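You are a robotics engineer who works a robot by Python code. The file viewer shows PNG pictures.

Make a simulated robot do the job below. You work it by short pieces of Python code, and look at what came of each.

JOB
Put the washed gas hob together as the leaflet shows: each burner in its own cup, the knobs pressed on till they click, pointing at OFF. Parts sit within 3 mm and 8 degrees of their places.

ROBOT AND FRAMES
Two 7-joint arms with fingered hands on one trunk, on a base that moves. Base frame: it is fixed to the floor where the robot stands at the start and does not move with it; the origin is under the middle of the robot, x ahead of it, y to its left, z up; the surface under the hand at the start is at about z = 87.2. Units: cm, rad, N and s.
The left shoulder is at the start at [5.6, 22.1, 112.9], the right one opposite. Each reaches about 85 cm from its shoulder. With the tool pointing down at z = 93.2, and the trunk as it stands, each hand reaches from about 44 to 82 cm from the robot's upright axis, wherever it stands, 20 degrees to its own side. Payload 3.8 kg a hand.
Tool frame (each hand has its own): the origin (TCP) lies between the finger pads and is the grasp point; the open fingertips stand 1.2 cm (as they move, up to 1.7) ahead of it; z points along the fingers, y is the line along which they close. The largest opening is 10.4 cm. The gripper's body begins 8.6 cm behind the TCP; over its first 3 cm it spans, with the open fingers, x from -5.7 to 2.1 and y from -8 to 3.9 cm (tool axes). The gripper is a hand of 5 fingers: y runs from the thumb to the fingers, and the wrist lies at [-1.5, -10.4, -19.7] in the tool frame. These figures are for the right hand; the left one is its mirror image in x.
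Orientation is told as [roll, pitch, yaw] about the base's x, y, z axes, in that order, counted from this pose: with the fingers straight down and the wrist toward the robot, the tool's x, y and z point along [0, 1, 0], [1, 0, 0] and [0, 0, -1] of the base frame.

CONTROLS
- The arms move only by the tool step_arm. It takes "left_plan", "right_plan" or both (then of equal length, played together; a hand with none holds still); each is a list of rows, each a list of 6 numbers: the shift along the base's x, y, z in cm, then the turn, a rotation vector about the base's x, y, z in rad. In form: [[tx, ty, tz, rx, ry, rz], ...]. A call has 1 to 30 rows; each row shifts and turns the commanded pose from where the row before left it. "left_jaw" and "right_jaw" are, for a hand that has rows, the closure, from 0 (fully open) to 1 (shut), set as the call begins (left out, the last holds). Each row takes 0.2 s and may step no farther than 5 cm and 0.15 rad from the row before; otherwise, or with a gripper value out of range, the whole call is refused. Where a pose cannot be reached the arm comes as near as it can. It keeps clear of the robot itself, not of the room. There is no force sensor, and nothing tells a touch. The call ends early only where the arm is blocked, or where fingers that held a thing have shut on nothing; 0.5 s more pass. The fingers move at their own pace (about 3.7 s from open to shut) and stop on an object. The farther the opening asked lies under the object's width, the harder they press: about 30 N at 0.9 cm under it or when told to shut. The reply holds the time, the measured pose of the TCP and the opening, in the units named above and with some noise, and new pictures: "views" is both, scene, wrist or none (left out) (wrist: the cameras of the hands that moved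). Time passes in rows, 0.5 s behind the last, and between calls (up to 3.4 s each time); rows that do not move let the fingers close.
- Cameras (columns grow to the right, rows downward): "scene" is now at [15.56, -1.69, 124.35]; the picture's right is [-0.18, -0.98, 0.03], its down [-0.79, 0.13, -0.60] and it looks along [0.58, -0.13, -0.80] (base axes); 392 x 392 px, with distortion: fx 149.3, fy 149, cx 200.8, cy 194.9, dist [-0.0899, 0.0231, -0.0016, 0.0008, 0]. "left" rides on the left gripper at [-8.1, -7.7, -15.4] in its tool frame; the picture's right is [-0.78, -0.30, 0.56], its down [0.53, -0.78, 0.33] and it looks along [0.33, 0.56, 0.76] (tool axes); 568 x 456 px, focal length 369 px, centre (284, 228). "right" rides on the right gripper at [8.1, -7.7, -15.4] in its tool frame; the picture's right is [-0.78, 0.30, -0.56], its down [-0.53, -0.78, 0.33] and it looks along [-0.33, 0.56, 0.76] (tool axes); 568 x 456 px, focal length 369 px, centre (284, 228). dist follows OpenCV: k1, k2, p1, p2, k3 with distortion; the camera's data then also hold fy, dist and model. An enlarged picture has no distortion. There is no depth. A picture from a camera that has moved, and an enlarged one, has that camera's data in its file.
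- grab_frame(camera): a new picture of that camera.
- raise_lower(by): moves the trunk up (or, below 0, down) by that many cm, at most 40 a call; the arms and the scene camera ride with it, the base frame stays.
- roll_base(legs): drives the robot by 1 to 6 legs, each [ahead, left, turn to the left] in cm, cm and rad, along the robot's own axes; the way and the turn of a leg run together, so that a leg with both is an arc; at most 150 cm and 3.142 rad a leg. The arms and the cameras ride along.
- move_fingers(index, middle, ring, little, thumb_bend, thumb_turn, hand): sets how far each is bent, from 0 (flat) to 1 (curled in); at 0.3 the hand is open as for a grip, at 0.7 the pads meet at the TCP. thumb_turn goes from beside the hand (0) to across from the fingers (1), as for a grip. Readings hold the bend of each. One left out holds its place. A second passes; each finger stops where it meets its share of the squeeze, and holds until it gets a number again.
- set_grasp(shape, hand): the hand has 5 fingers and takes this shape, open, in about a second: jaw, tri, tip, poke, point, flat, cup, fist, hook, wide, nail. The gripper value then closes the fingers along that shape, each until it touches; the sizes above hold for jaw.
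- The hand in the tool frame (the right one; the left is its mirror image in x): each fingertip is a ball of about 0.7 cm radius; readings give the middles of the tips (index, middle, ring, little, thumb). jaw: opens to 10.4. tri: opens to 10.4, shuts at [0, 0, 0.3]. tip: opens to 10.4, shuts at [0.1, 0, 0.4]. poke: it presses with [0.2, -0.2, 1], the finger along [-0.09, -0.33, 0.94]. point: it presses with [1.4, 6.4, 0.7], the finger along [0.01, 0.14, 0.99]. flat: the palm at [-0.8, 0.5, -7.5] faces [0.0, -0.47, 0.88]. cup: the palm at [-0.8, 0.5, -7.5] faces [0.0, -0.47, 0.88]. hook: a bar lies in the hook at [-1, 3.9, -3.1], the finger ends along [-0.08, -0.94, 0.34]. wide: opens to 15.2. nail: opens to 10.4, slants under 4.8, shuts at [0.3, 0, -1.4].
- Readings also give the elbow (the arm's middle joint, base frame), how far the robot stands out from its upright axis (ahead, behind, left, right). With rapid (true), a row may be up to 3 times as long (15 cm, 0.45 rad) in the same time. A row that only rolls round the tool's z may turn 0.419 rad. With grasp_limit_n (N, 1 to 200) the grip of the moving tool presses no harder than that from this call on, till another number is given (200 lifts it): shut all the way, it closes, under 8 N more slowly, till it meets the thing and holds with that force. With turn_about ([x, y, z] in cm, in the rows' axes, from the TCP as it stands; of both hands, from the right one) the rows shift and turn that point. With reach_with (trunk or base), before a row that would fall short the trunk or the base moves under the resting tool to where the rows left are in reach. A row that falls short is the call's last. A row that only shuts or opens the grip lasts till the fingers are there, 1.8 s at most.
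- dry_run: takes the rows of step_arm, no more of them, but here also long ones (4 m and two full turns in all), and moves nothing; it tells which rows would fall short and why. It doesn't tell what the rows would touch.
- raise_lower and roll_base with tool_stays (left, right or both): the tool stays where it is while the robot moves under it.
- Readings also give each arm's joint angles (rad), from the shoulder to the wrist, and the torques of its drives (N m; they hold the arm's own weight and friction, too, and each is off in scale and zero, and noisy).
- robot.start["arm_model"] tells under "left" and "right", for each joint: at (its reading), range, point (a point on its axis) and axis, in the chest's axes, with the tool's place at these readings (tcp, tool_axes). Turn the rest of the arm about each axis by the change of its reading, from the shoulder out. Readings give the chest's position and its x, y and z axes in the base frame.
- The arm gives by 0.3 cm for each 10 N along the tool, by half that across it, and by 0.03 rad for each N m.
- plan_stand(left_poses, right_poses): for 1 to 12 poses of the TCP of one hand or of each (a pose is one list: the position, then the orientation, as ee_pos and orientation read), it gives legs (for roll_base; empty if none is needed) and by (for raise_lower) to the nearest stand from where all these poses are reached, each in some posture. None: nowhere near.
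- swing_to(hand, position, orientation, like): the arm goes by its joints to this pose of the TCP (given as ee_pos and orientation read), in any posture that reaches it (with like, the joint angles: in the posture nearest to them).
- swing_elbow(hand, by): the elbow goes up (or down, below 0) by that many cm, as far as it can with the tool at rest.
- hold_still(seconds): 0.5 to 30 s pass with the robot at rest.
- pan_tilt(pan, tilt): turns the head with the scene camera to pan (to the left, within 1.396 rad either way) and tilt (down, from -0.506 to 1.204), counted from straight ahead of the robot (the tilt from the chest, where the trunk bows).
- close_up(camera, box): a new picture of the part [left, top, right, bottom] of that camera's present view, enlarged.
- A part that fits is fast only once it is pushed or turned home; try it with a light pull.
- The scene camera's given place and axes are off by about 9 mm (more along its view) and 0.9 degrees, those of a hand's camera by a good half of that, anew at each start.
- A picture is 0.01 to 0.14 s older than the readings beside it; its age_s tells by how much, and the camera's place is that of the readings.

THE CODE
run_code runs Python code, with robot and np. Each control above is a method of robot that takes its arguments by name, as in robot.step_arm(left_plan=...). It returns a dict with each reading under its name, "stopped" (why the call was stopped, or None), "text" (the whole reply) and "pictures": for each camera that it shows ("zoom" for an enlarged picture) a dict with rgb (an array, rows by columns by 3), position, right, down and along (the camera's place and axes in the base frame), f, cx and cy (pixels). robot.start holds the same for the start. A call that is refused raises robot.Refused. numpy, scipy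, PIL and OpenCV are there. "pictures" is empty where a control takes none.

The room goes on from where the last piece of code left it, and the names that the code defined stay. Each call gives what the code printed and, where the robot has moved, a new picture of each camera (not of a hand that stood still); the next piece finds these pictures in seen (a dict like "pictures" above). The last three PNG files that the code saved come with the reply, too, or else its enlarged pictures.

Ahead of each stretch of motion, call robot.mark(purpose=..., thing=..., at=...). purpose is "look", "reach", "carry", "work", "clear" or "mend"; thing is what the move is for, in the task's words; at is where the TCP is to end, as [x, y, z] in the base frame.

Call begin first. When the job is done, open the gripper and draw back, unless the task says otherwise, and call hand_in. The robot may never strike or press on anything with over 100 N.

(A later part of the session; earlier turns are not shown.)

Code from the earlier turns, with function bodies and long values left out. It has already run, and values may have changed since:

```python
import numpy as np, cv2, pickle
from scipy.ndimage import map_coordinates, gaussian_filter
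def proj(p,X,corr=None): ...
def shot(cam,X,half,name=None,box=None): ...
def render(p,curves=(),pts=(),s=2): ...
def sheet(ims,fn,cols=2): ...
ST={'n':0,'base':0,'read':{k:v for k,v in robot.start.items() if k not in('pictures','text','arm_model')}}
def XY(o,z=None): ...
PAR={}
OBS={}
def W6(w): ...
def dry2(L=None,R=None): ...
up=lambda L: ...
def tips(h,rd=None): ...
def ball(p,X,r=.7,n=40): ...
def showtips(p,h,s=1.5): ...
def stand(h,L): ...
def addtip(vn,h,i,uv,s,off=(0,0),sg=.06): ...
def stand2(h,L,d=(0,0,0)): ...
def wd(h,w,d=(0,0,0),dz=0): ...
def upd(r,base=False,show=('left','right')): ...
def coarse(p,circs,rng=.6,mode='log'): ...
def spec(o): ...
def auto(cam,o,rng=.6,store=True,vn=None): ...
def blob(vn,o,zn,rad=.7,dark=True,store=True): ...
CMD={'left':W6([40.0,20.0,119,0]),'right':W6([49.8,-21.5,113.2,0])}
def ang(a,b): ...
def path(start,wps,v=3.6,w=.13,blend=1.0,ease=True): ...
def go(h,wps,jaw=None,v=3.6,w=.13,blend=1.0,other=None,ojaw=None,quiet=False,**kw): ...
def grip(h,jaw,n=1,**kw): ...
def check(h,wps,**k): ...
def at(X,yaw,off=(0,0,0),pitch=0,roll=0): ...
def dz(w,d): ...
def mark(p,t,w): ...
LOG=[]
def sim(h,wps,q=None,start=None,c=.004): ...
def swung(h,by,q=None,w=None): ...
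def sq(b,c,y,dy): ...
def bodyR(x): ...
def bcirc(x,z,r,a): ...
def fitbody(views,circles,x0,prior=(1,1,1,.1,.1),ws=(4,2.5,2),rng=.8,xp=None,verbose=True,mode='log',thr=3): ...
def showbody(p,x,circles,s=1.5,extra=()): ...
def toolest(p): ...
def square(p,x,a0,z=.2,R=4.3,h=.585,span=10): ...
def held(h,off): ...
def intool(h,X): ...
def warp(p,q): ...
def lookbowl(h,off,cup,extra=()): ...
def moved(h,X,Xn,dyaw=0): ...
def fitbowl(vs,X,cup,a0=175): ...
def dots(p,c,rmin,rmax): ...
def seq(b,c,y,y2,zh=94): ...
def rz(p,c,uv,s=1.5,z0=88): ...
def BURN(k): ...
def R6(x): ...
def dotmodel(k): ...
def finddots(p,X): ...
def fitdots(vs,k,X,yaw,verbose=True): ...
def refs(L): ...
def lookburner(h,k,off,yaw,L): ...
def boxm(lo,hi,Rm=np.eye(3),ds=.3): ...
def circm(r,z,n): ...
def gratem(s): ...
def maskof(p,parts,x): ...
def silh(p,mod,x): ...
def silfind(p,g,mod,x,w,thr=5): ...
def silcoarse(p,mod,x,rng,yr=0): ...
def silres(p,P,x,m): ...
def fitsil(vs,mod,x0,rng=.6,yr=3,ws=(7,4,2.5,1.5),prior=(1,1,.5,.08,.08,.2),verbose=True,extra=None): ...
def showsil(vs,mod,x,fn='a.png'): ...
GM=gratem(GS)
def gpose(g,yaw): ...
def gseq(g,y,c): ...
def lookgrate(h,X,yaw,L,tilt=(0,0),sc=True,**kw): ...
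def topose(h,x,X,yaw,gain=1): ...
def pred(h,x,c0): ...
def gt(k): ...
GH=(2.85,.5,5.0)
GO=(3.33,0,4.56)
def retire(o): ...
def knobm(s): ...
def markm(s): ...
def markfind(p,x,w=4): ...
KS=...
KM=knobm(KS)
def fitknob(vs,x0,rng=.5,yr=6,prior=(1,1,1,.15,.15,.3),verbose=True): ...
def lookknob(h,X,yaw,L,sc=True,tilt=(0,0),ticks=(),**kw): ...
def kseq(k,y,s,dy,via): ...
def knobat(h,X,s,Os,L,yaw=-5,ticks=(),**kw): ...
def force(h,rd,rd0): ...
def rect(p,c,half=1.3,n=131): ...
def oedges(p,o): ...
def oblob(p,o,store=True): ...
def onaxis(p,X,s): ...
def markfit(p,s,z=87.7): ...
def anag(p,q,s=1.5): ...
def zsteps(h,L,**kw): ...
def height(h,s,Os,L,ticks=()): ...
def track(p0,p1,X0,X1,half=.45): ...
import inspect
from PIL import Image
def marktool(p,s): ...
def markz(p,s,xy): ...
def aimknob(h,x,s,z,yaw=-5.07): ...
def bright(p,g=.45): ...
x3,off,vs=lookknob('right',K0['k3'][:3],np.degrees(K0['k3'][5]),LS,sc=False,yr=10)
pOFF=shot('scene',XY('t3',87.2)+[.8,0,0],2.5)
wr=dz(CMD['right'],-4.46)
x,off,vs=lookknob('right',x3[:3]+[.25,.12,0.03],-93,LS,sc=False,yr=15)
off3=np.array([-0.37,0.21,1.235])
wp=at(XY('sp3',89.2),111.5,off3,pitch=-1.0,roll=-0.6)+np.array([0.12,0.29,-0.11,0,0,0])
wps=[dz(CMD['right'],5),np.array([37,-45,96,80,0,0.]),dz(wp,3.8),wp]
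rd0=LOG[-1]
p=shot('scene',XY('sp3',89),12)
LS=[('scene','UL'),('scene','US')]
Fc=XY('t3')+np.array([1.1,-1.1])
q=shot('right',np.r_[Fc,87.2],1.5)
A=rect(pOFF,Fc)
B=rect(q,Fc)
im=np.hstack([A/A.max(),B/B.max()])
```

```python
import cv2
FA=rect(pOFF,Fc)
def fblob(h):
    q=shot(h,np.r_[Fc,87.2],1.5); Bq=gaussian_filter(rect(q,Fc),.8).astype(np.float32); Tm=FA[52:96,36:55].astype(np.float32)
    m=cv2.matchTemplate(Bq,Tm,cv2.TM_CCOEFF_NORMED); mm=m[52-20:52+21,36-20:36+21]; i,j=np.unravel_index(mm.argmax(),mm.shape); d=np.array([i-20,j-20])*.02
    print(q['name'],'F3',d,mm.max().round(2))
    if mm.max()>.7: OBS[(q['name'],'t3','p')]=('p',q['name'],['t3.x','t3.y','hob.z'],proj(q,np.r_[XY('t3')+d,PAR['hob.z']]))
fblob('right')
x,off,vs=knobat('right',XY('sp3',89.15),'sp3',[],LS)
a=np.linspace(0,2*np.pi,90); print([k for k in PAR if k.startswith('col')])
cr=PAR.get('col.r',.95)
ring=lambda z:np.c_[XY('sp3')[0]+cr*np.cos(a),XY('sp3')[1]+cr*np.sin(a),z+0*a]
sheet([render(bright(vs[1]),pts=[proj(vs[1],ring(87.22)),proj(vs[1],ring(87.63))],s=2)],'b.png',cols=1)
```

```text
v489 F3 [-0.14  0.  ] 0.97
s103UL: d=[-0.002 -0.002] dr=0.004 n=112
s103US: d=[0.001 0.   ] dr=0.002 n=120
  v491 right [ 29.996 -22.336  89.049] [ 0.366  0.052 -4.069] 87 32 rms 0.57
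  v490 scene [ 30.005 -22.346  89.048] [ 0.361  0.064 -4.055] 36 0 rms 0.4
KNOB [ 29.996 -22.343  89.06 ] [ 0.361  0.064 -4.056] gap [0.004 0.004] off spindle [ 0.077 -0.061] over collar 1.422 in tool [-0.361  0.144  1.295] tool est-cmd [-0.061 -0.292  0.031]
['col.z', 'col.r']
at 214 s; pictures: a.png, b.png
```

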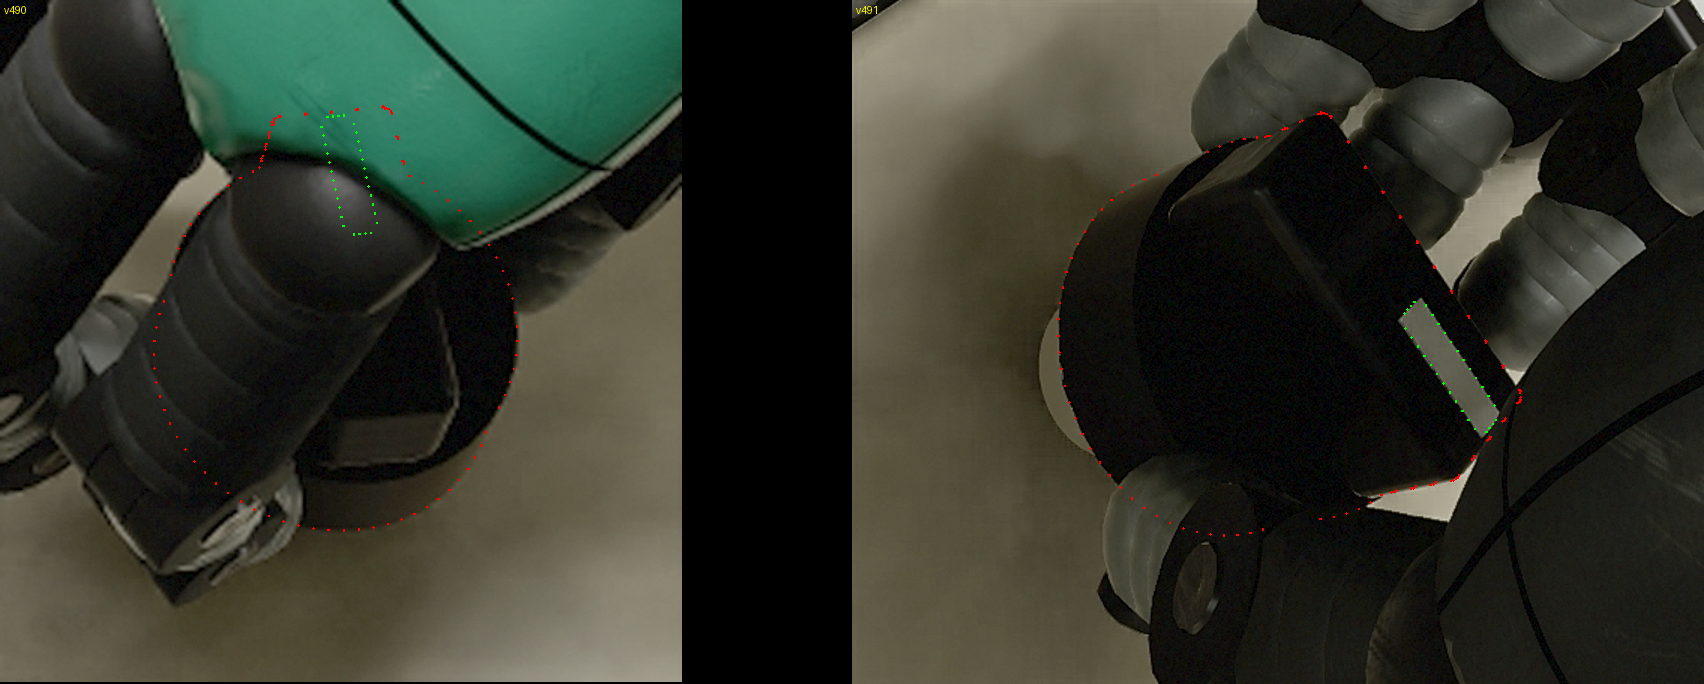

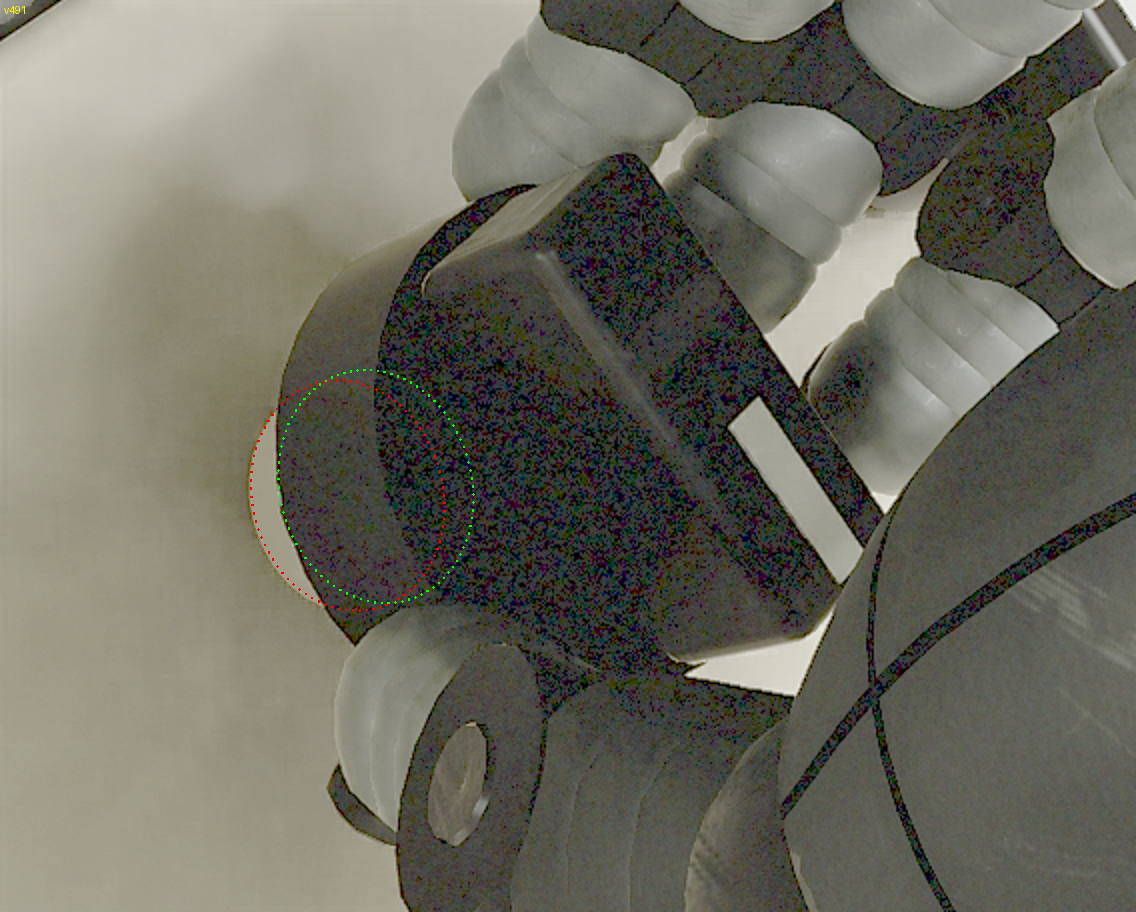

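```python
off3=off.copy()
w1=aimknob('right',x,'sp3',88.85)+np.array([-0.03,0,0,0,0,0]); w2=w1.copy(); w2[2]=88.82; w3=w1.copy(); w3[2]=87.75
mark('work','right knob',w3)
go('right',[w1,w2],v=0.4)
print('force',force('right',LOG[-1],rd0))
def meas3():
    fblob('right'); oblob(shot('scene',XY('O2',87.2),2),'O2')
    v=height('right','sp3',[],LS); print('  in tool',markz(v[1],'sp3',off3[:2])); return v
va=meas3()
sheet([render(bright(va[0]),s=1.7),render(va[1],s=1.5)],'a.png')
```

```text
st 104 t 215.7 stopped: None
right [29.66, -22.33, 89.03] [ -0.57  -0.46 110.75] gap 2.65 q [1.065, 1.182, -1.033, 2.389, 1.819, -1.227, -0.866] elbow [17.83, -60.22, 105.83] 
  tips [[0.78, 2.11, 0.4], [-1.23, 2.24, 0.3], [-2.91, 1.63, 0.05], [-4.18, 1.85, -1.18], [0.0, -2.14, 0.36]] bend [0.6, 0.59, 0.63, 0.63, 0.59, 1.0] tau [7.1, 1.6, 6.15, 1.38, 0.49, 0.61, -0.15]
  right cmd [ 29.658 -22.27   88.82  110.485  -0.64   -0.53 ] err [ 0.002 -0.06   0.21 ] rows 6
NOTE ["right joints allow a turn about the tool's z of: [0.349, -2.967]"]
force [-0.287  1.218 -2.758]
v492 F3 [-0.16  0.02] 0.66
v493 O2 [ 0.   -0.01] score 57.1
s104UL: d=[-0.005 -0.002] dr=0.003 n=112
s104US: d=[0.007 0.003] dr=0.002 n=120
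v495 right st 104 mark off [-0.186  0.091] yaw -5.5 -> over collar 0.057 side [-0.184  0.095] 32
v495 right st 104 mark off [-0.186  0.091] yaw -5.5 -> over collar 0.057 side [-0.184  0.095] 32
  in tool [-0.33   0.179  1.276]
at 216 s; pictures: scene, right, a.png
```

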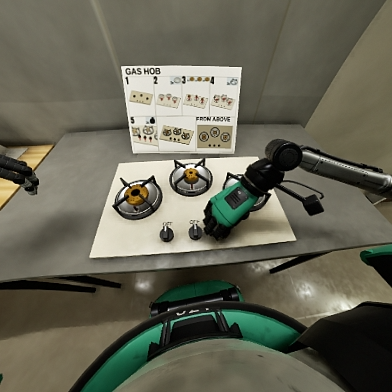

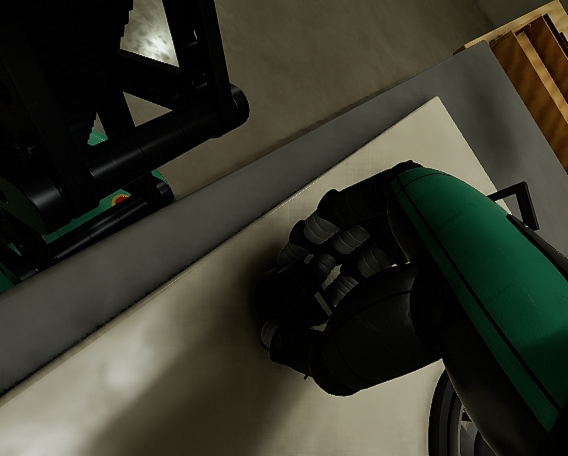

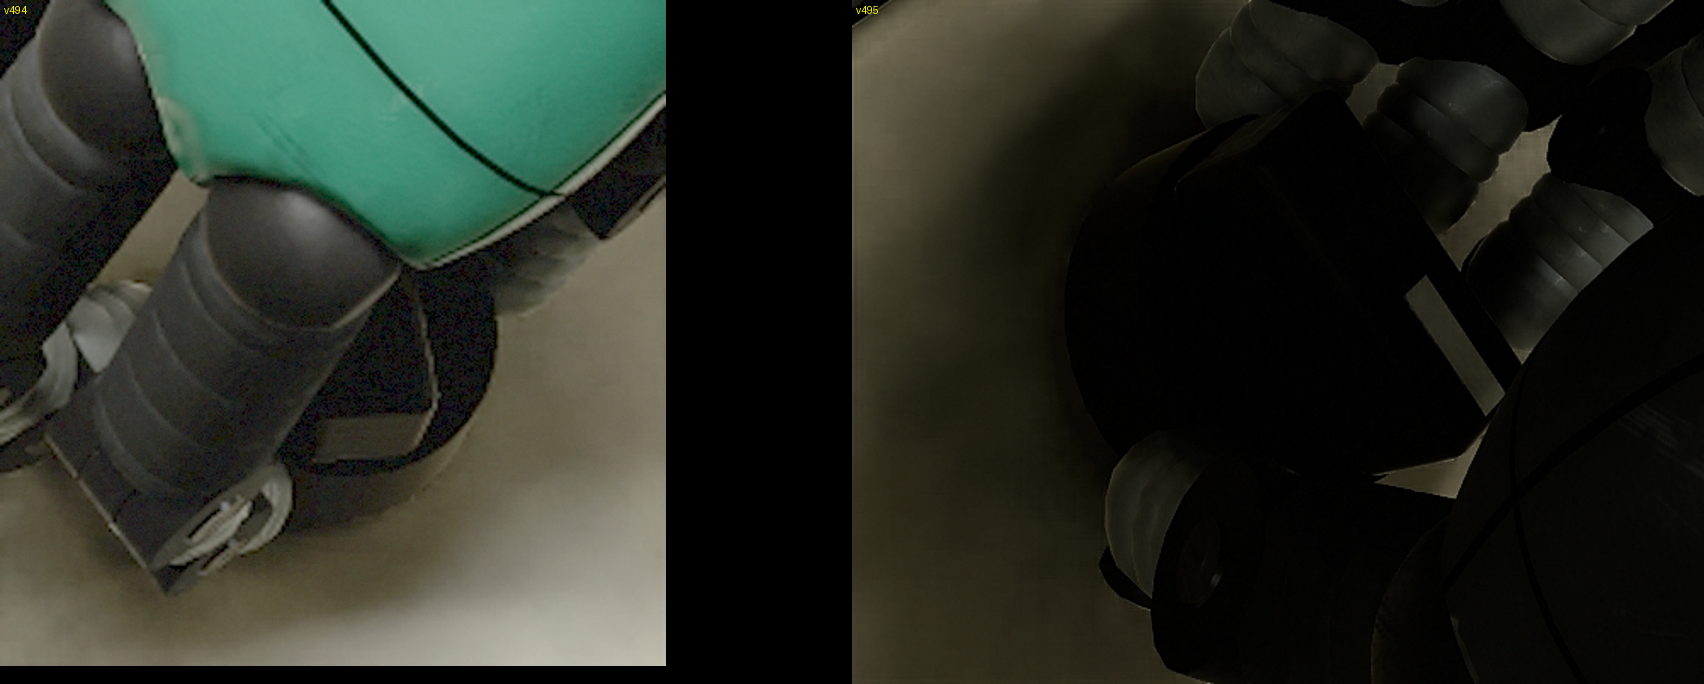

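```python
zsteps('right',[-0.35,-0.4,-0.3])
vb=meas3()
zsteps('right',[0.5,0.4,0.15])
vc=meas3()
sheet([render(bright(v[0]),s=1.5) for v in (va,vb,vc)],'a.png',cols=3)
```

```text
st 105 t 216.8 stopped: None
right [29.65, -22.45, 88.64] [ -0.8   -0.57 110.58] gap 2.81 q [1.052, 1.187, -1.035, 2.389, 1.808, -1.215, -0.874] elbow [17.88, -60.47, 105.59] 
  tips [[0.72, 1.97, 0.31], [-1.06, 2.15, 0.21], [-2.91, 1.63, 0.05], [-4.18, 1.85, -1.18], [0.03, -2.09, 0.14]] bend [0.6, 0.6, 0.63, 0.63, 0.58, 1.0] tau [3.23, 2.33, 1.29, 0.84, -0.68, -0.42, -0.22]
 cmd [ 29.658 -22.27   87.77  110.485  -0.64   -0.53 ] err [-0.008 -0.18   0.87 ] force [ -2.156   2.132 -19.088]
v498 F3 [ 0.04 -0.06] 0.43
v499 O2 [ 0.   -0.02] score 57.7
s105UL: d=[-0.009 -0.018] dr=0.003 n=112
s105US: d=[-0.    -0.009] dr=0.001 n=120
v501 right st 105 mark off [-0.003 -0.034] yaw -5.6 -> over collar 0.027 side [ 0.012 -0.006] 26
v501 right st 105 mark off [-0.003 -0.034] yaw -5.6 -> over collar 0.027 side [ 0.012 -0.006] 26
  in tool [-0.36   0.145  1.029]
st 106 t 217.9 stopped: None
right [29.7, -22.49, 88.84] [ -0.57  -0.8  110.47] gap 2.6 q [1.054, 1.187, -1.03, 2.391, 1.815, -1.218, -0.867] elbow [17.73, -60.3, 105.92] 
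  tips [[0.75, 2.18, 0.38], [-1.22, 2.19, 0.41], [-2.91, 1.63, 0.05], [-4.18, 1.85, -1.18], [0.03, -2.09, 0.14]] bend [0.6, 0.59, 0.63, 0.63, 0.58, 1.0] tau [7.19, 0.7, 6.48, 2.91, 1.23, 0.89, -0.1]
 cmd [ 29.658 -22.27   88.82  110.485  -0.64   -0.53 ] err [ 0.042 -0.22   0.02 ] force [-2.907  2.689  0.752]
v504 F3 [ 0.04 -0.02] 0.49
v505 O2 [-0.01  0.  ] score 57.3
s106UL: d=[-0.012 -0.004] dr=0.003 n=112
s106US: d=[0.    0.003] dr=0.001 n=120
v507 right st 106 mark off [-0.012 -0.024] yaw -5.5 -> over collar 0.032 side [-0.  0.] 32
v507 right st 106 mark off [-0.012 -0.024] yaw -5.5 -> over collar 0.032 side [-0.  0.] 32
  in tool [-0.336  0.172  1.213]
at 218 s; pictures: scene, a.png
```

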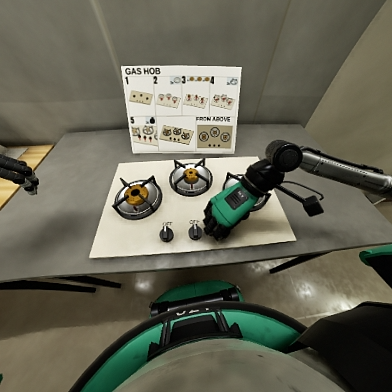

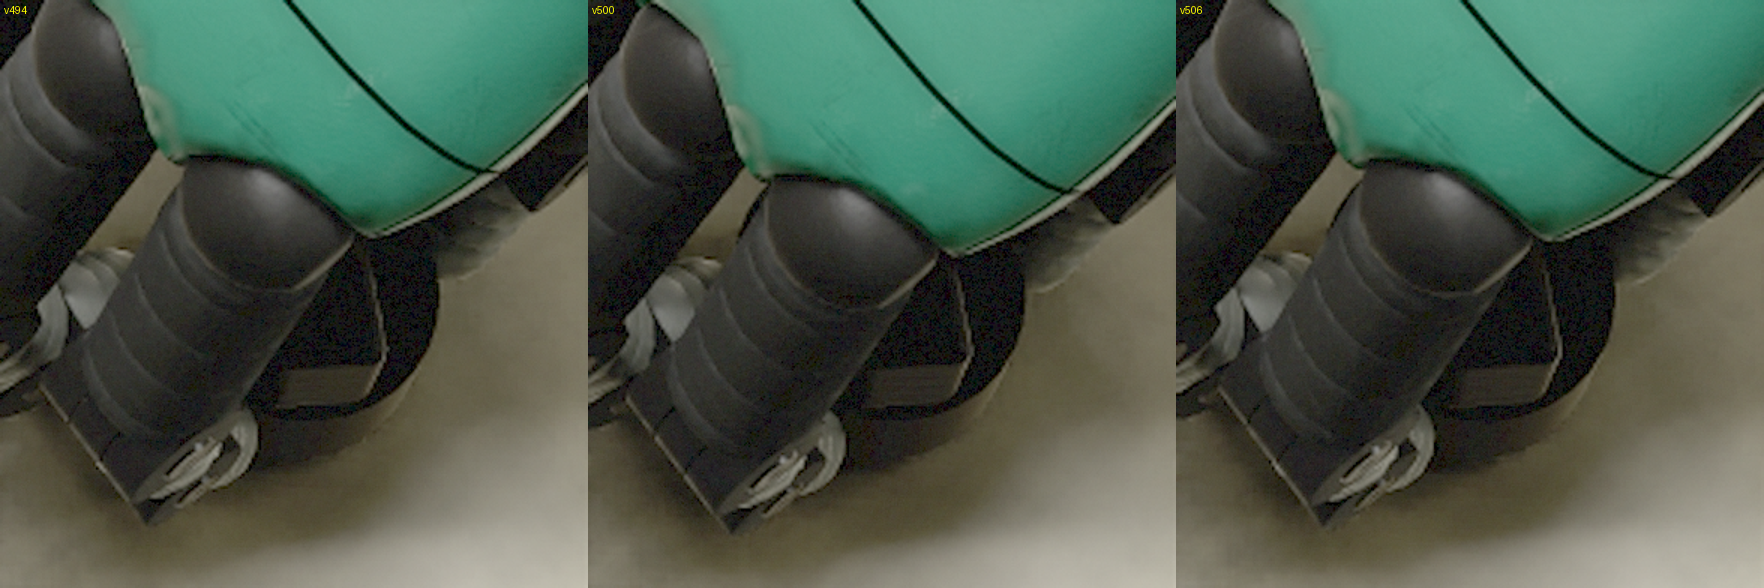

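```python
zsteps('right',[0.12])
vd=meas3()
sheet([render(bright(v[0]),s=1.5) for v in (vb,vc,vd)],'a.png',cols=3)
c=CMD['right']
wpsE=[np.r_[c[:2],c[2]+4.5,c[3],0,0],np.array([33,-33,98,95,0,0.]),np.array([39,-53,101,65,0,0.])]
print(check('right',wpsE)); sim('right',wpsE)
```

```text
st 107 t 218.6 stopped: None
right [29.74, -22.4, 88.87] [ -0.57  -0.8  110.58] gap 2.54 q [1.054, 1.189, -1.028, 2.393, 1.819, -1.218, -0.869] elbow [18.03, -60.43, 105.98] 
  tips [[0.75, 2.18, 0.38], [-1.03, 2.2, 0.38], [-2.91, 1.63, 0.05], [-4.18, 1.85, -1.18], [0.03, -2.09, 0.14]] bend [0.59, 0.58, 0.63, 0.63, 0.59, 1.0] tau [7.22, 1.08, 6.92, 3.12, 1.55, 0.7, -0.05]
 cmd [ 29.658 -22.27   88.94  110.485  -0.64   -0.53 ] err [ 0.082 -0.13  -0.07 ] force [-3.821  1.039  2.802]
v510 F3 [0.04 0.  ] 0.54
v511 O2 [ 0.01 -0.01] score 57.0
s107UL: d=[0.018 0.01 ] dr=-0.001 n=112
s107US: d=[0.009 0.001] dr=0.001 n=120
v513 right st 107 mark off [-0.007 -0.027] yaw -5.7 -> over collar 0.031 side [ 0.006 -0.003] 32
v513 right st 107 mark off [-0.007 -0.027] yaw -5.7 -> over collar 0.031 side [ 0.006 -0.003] 32
  in tool [-0.332  0.177  1.238]
every row is in reach
True
[ 29.7 -22.3  93.4 110.5] q [ 1.15  1.16 -0.96  2.4   1.91 -1.31 -0.78] err 0.0 elbow [ 19. -60. 107.] clear 18.8
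[ 33. -33.  98.  95.] q [ 1.15  1.56 -0.82  2.31  2.2  -1.3  -0.95] err 0.0 elbow [ 10. -63. 113.] clear 20.4
[ 39. -53. 101.  65.] q [ 1.16  1.83 -0.88  1.85  2.31 -1.34 -1.09] err 0.0 elbow [  3. -63. 117.] clear 28.9
at 219 s; pictures: scene, a.png
```

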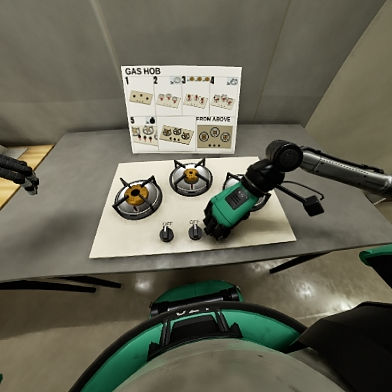

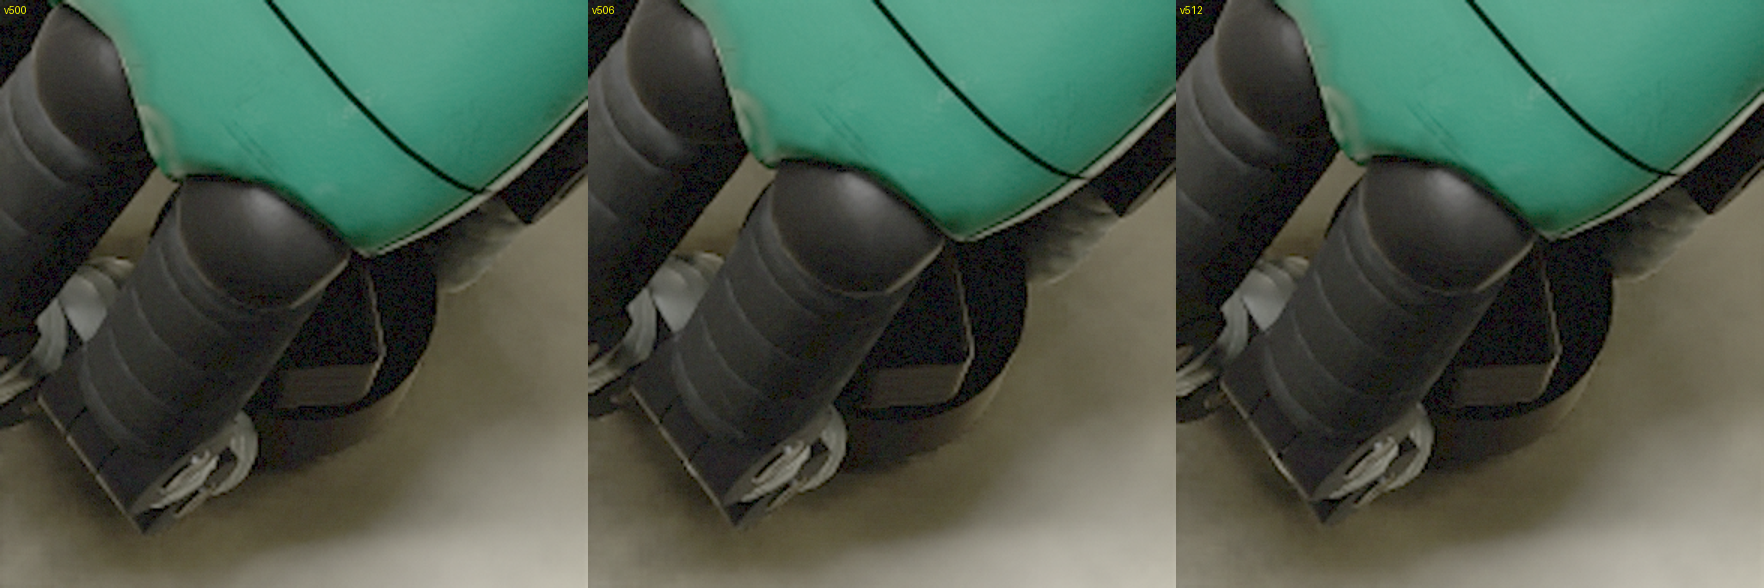

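```python
mark('clear','right knob',wpsE[-1])
zsteps('right',[-0.12,0,0],right_jaw=1-4.8/10.4)
assert ST['read']['right_finger_gap']>4.1
go('right',wpsE,v=[1.8,3.6,3.6])
for o in ('O1','O2','O3'): oblob(shot('scene',XY(o,87.2),2),o)
refs([('scene','UL'),('scene','US'),('scene','UM')])
ims=[]
for s in ('sp1','sp2','sp3'):
    p=shot('scene',XY(s,88.8)+[.4,0,0],3.6); y=markfit(p,s); ims.append(render(p,pts=[silh(p,KM,y)[1],silh(p,markm(KS),y)[1]],s=1.5))
sheet(ims,'a.png',cols=3)
p=shot('scene',np.array([42,-16,88.]),25); Image.fromarray(p['rgb']).resize((1176,1176),Image.LANCZOS).save('b.png')
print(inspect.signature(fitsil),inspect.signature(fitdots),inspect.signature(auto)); print(GO,GH if not hasattr(GH,'shape') else GH.shape)
```

```text
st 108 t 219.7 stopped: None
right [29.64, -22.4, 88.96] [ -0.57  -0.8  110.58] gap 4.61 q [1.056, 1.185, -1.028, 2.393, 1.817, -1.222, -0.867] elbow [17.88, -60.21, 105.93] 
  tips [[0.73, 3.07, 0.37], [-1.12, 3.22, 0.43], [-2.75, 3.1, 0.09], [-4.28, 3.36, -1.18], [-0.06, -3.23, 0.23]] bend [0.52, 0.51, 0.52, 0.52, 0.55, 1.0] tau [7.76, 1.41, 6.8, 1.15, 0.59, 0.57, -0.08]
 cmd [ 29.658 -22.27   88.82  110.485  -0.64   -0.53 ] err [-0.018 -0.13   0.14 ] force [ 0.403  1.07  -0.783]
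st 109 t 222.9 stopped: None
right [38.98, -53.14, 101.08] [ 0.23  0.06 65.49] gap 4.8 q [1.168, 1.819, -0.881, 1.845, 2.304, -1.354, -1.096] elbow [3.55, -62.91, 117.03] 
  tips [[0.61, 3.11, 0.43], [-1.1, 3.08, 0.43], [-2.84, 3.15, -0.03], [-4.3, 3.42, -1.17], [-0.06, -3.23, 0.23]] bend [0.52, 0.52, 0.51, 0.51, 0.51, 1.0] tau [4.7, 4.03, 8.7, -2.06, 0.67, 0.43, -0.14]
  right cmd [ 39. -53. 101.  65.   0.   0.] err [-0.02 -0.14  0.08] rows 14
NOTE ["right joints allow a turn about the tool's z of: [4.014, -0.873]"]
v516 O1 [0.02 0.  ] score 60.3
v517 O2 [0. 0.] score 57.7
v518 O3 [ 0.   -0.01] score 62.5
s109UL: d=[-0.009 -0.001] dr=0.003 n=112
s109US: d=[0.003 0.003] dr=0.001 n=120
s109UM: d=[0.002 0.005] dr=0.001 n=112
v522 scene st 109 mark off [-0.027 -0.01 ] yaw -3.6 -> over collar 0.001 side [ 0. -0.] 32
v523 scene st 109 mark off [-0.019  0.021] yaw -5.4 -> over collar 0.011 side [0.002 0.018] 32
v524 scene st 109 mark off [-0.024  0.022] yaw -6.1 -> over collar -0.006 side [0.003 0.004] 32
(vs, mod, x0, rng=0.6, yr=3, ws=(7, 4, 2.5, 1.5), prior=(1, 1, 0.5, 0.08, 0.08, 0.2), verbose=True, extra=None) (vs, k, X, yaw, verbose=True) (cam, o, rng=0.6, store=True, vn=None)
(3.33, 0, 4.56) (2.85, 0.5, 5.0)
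at 223 s; pictures: scene, right, a.png, b.png
```

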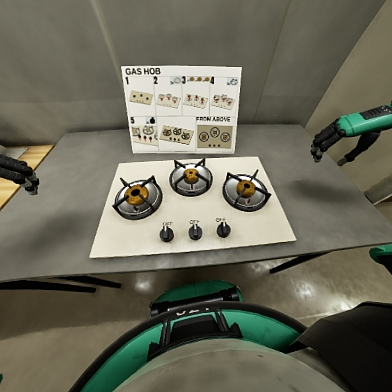

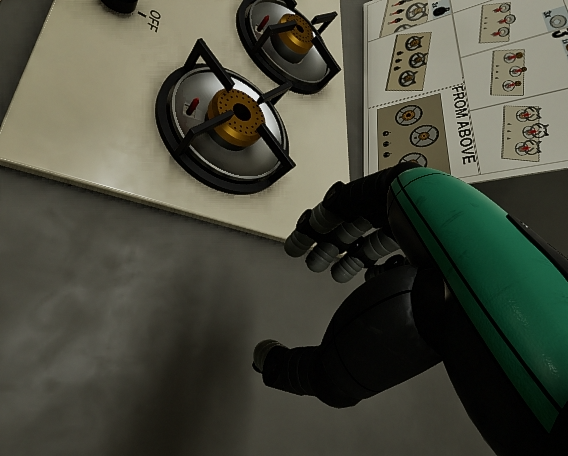

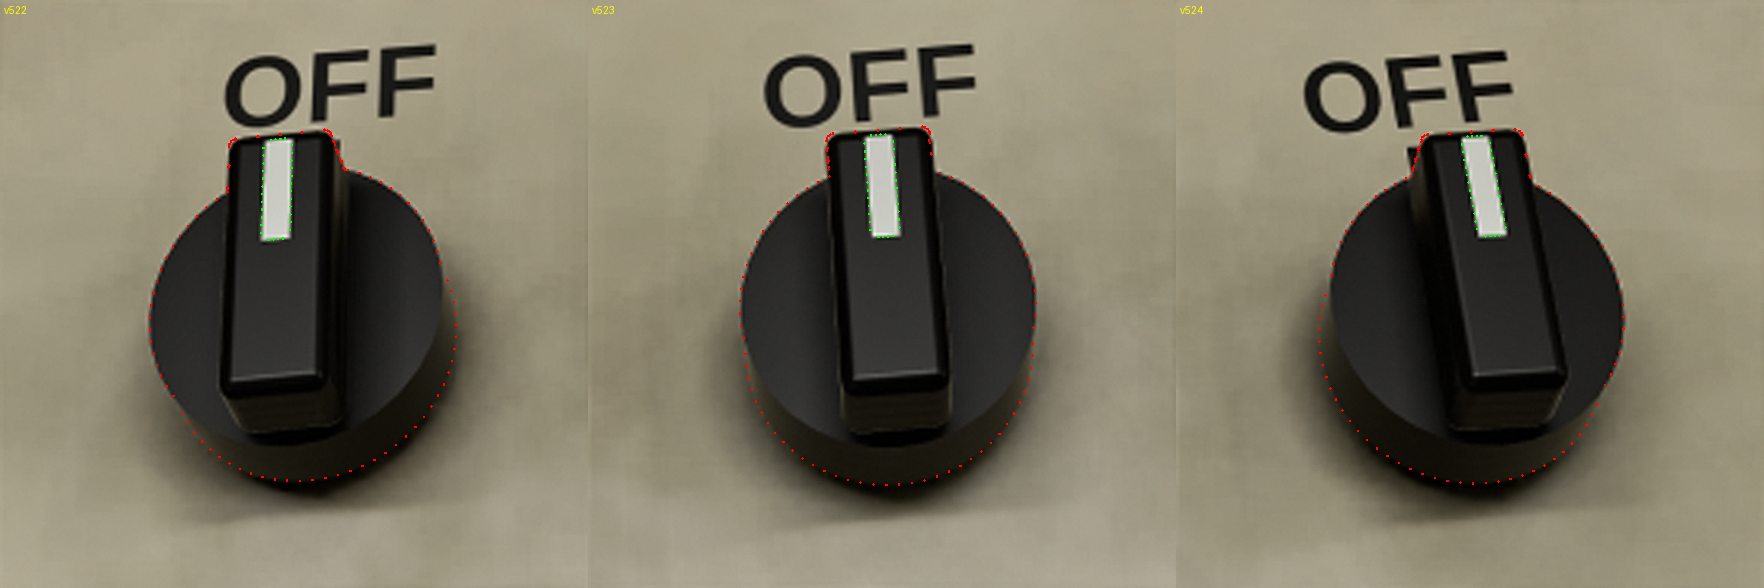

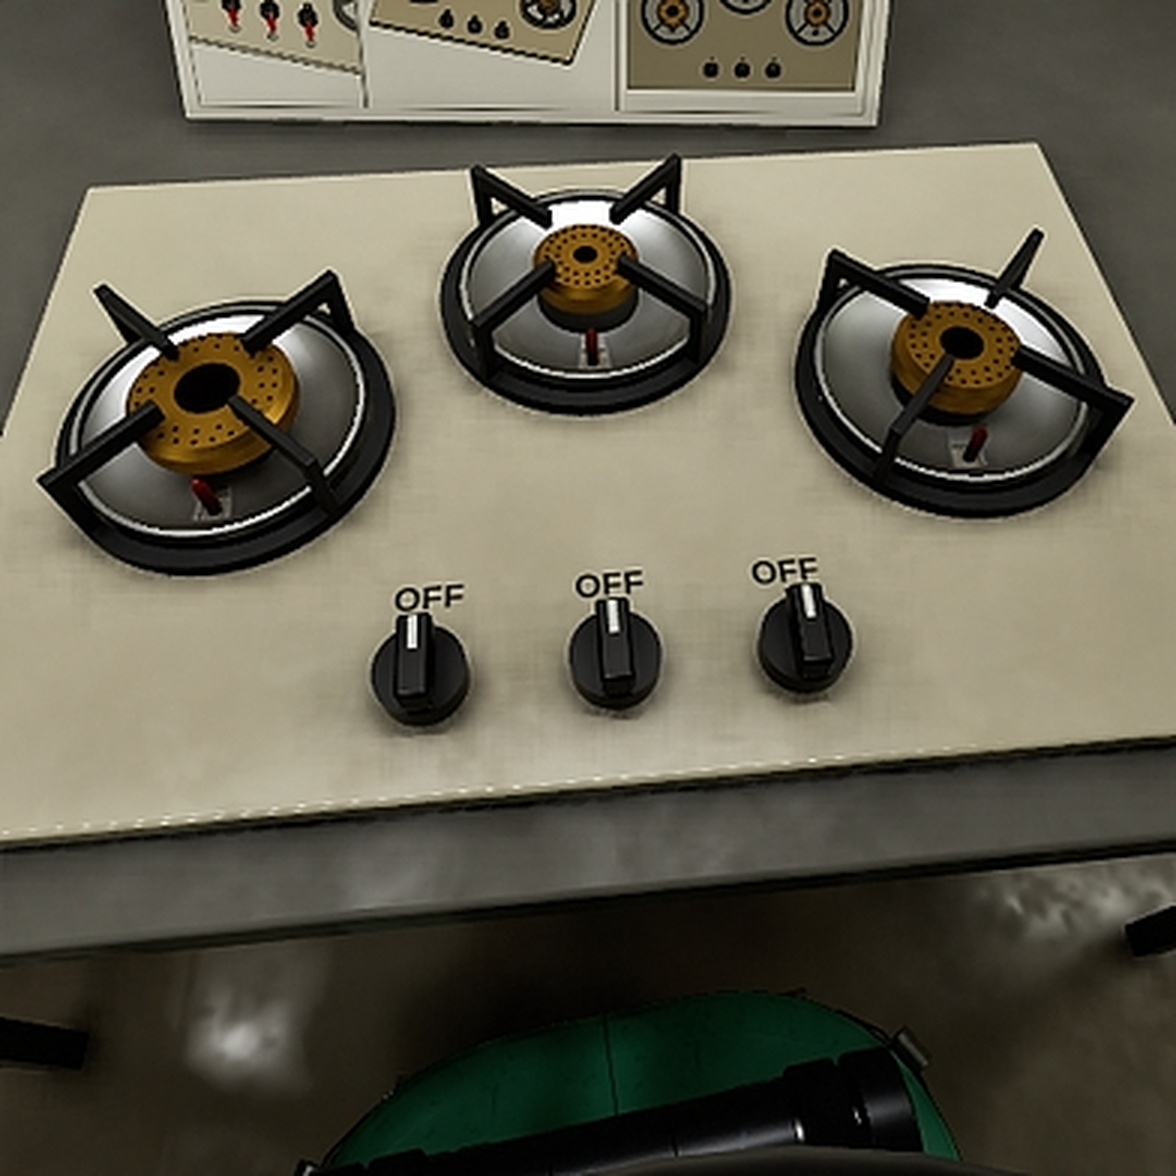

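```python
oblob(shot('left',XY('O1',87.2),2),'O1'); oblob(shot('right',XY('O3',87.2),2),'O3')
refs([('left','UL'),('right','UM'),('right','US')])
ims=[]
for c,h in (('cL','left'),('cM','right'),('cR','right')):
    vs=[shot('scene',XY(c,89),9.5),shot(h,XY(c,89),9.5)]
    best=None
    for y0 in (-5.07,39.93):
        try:
            xg=fitsil(vs,GM,np.r_[XY(c,87.22),0,0,np.radians(y0)])
            print(c,y0,'off',xg[:2]-XY(c),'z',xg[2]-PAR['hob.z'],np.degrees(xg[3:]))
            if y0>0 or best is None: best=xg
        except Exception as e: print(c,y0,e)
    ims+= [render(p,pts=[silh(p,GM,best)[1]],s=1.05*(1.16 if p['cam']=='scene' else 1)) for p in vs]
for o,c in (('BL','cL'),('BM','cM'),('BR','cR')):
    auto('scene',o,store=False); print(o,XY(o)-XY(c))
for o,c in (('UL','cL'),('US','cM'),('UM','cR')): print(o,XY(o)-XY(c))
sheet([ims[i] for i in (0,2,4,1,3,5)],'a.png',cols=3)
```

```text
v526 O1 [-0.05 -0.09] score 72.9
v527 O3 [-0.08  0.01] score 79.1
l109UL: d=[-0.046 -0.062] dr=-0.004 n=110
r109UM: d=[-0.067 -0.017] dr=-0.001 n=118
r109US: d=[-0.091 -0.028] dr=-0.001 n=119
  v531 scene [45.022  0.848 87.164] [ 0.016  0.046 -5.871] 99 of 291 rms 0.45
  v532 left [44.989  0.77  87.175] [ 0.24   0.011 -5.742] 86 of 291 rms 0.39
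joint [44.97   0.818 87.226] [ 0.269  0.154 -5.856] rms 0.52
cL -5.07 setting an array element with a sequence. The requested array has an inhomogeneous shape after 1 dimensions. The detected shape was (2,) + inhomogeneous part.
  v531 scene [45.008  0.845 87.183] [-0.034  0.06  40.534] 228 of 307 rms 0.34
  v532 left [45.002  0.755 87.156] [ 0.17   0.005 40.476] 200 of 281 rms 0.42
joint [44.965  0.826 87.231] [ 0.195  0.068 40.497] rms 0.5
cL 39.93 setting an array element with a sequence. The requested array has an inhomogeneous shape after 1 dimensions. The detected shape was (2,) + inhomogeneous part.
Traceback (most recent call last):
  File "code119", line 13, in <module>
    ims+= [render(p,pts=[silh(p,GM,best)[1]],s=1.05*(1.16 if p['cam']=='scene' else 1)) for p in vs]
                         ~~~~^^^^^^^^^^^
TypeError: 'NoneType' object is not subscriptable
at 223 s; pictures: 1063_zoom.png, 1064_zoom.png, 1065_zoom.png
```

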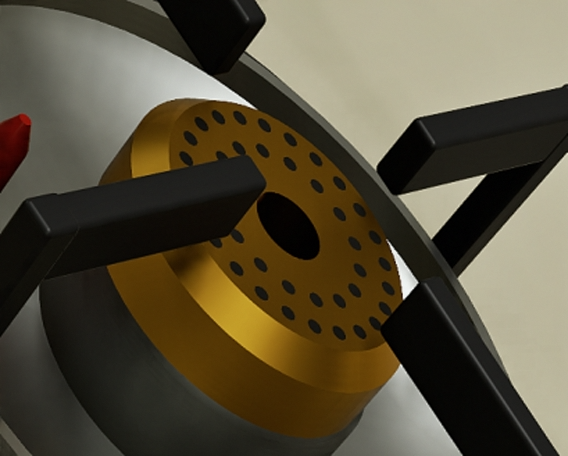

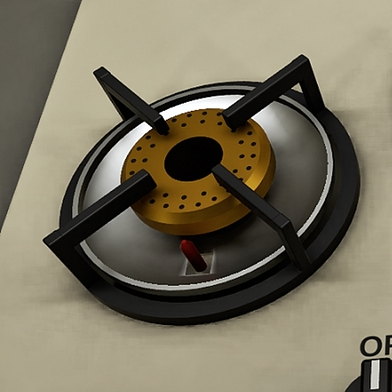

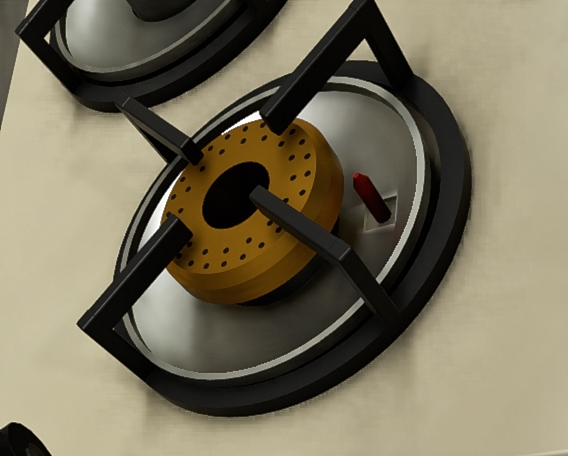

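```python
ims=[]
for c,h in (('cL','left'),('cM','right'),('cR','right')):
    vs=[shot('scene',XY(c,89),9.5),shot(h,XY(c,89),9.5)]
    xg=fitsil(vs,GM,np.r_[XY(c,87.22),0,0,np.radians(39.93)],yr=5)[0]
    print(c,'off',xg[:2]-XY(c),round(np.linalg.norm(xg[:2]-XY(c)),3),'z',round(xg[2]-PAR['hob.z'],3),np.degrees(xg[3:])-[0,0,39.93])
    ims+= [render(p,pts=[silh(p,GM,xg)[1]],s=1.05*(1.16 if p['cam']=='scene' else 1)) for p in vs]
for o,c in (('BL','cL'),('BM','cM'),('BR','cR')):
    auto('scene',o,store=False); print(o,XY(o)-XY(c))
for o,c in (('UL','cL'),('US','cM'),('UM','cR')): print(o,XY(o)-XY(c))
sheet([ims[i] for i in (0,2,4,1,3,5)],'a.png',cols=3)
```

```text
v533 scene [45.007  0.845 87.184] [-0.039  0.061 40.536] 226 of 307 rms 0.35
  v534 left [45.003  0.753 87.154] [ 0.163  0.004 40.485] 199 of 282 rms 0.42
joint [44.965  0.826 87.231] [ 0.189  0.07  40.502] rms 0.5
cL off [-0.106 -0.136] 0.172 z -0.022 [0.189 0.07  0.572]
  v535 scene [ 50.365 -16.521  87.241] [ 0.002  0.07  40.691] 231 of 301 rms 0.33
  v536 right [ 50.426 -16.458  87.198] [ 0.014 -0.058 40.691] 184 of 241 rms 0.45
joint [ 50.387 -16.52   87.237] [-0.047  0.005 40.72 ] rms 0.45
cM off [-0.129  0.087] 0.155 z -0.016 [-0.047  0.005  0.79 ]
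  v537 scene [ 41.875 -32.98   87.247] [ 0.029  0.1   43.249] 221 of 300 rms 0.4
  v538 right [ 41.94  -32.953  87.184] [-0.054  0.017 43.319] 215 of 296 rms 0.35
joint [ 41.91  -32.993  87.225] [-0.067  0.023 43.304] rms 0.47
cR off [-0.11  -0.076] 0.134 z -0.029 [-0.067  0.023  3.374]
s109BL: d=[0.006 0.005] dr=0.001 n=105
BL [0.063 0.003]
s109BM: d=[-0.072  0.004] dr=0.007 n=100
BM [ 0.106 -0.071]
s109BR: d=[-0.048 -0.022] dr=0.005 n=107
BR [0.066 0.128]
UL [ 0.029 -0.02 ]
US [-0.087  0.041]
UM [-0.028  0.018]
at 223 s; pictures: a.png
```

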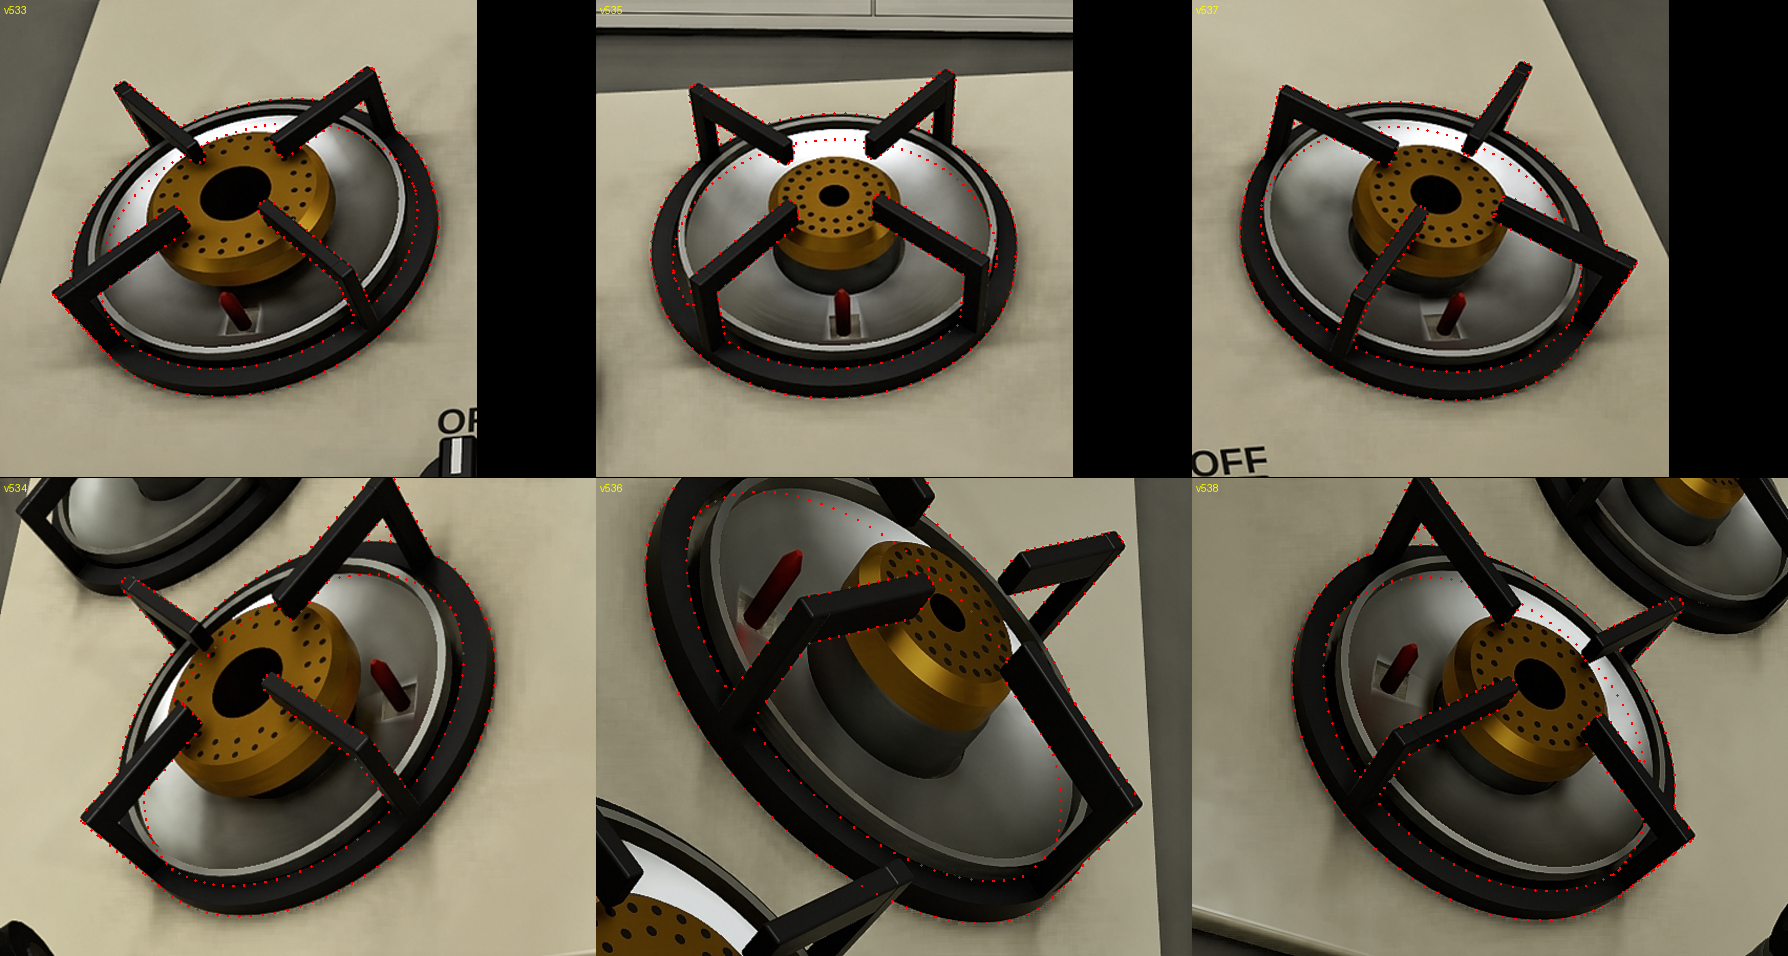

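Request:
hand_in()

```text
Handed in.
```

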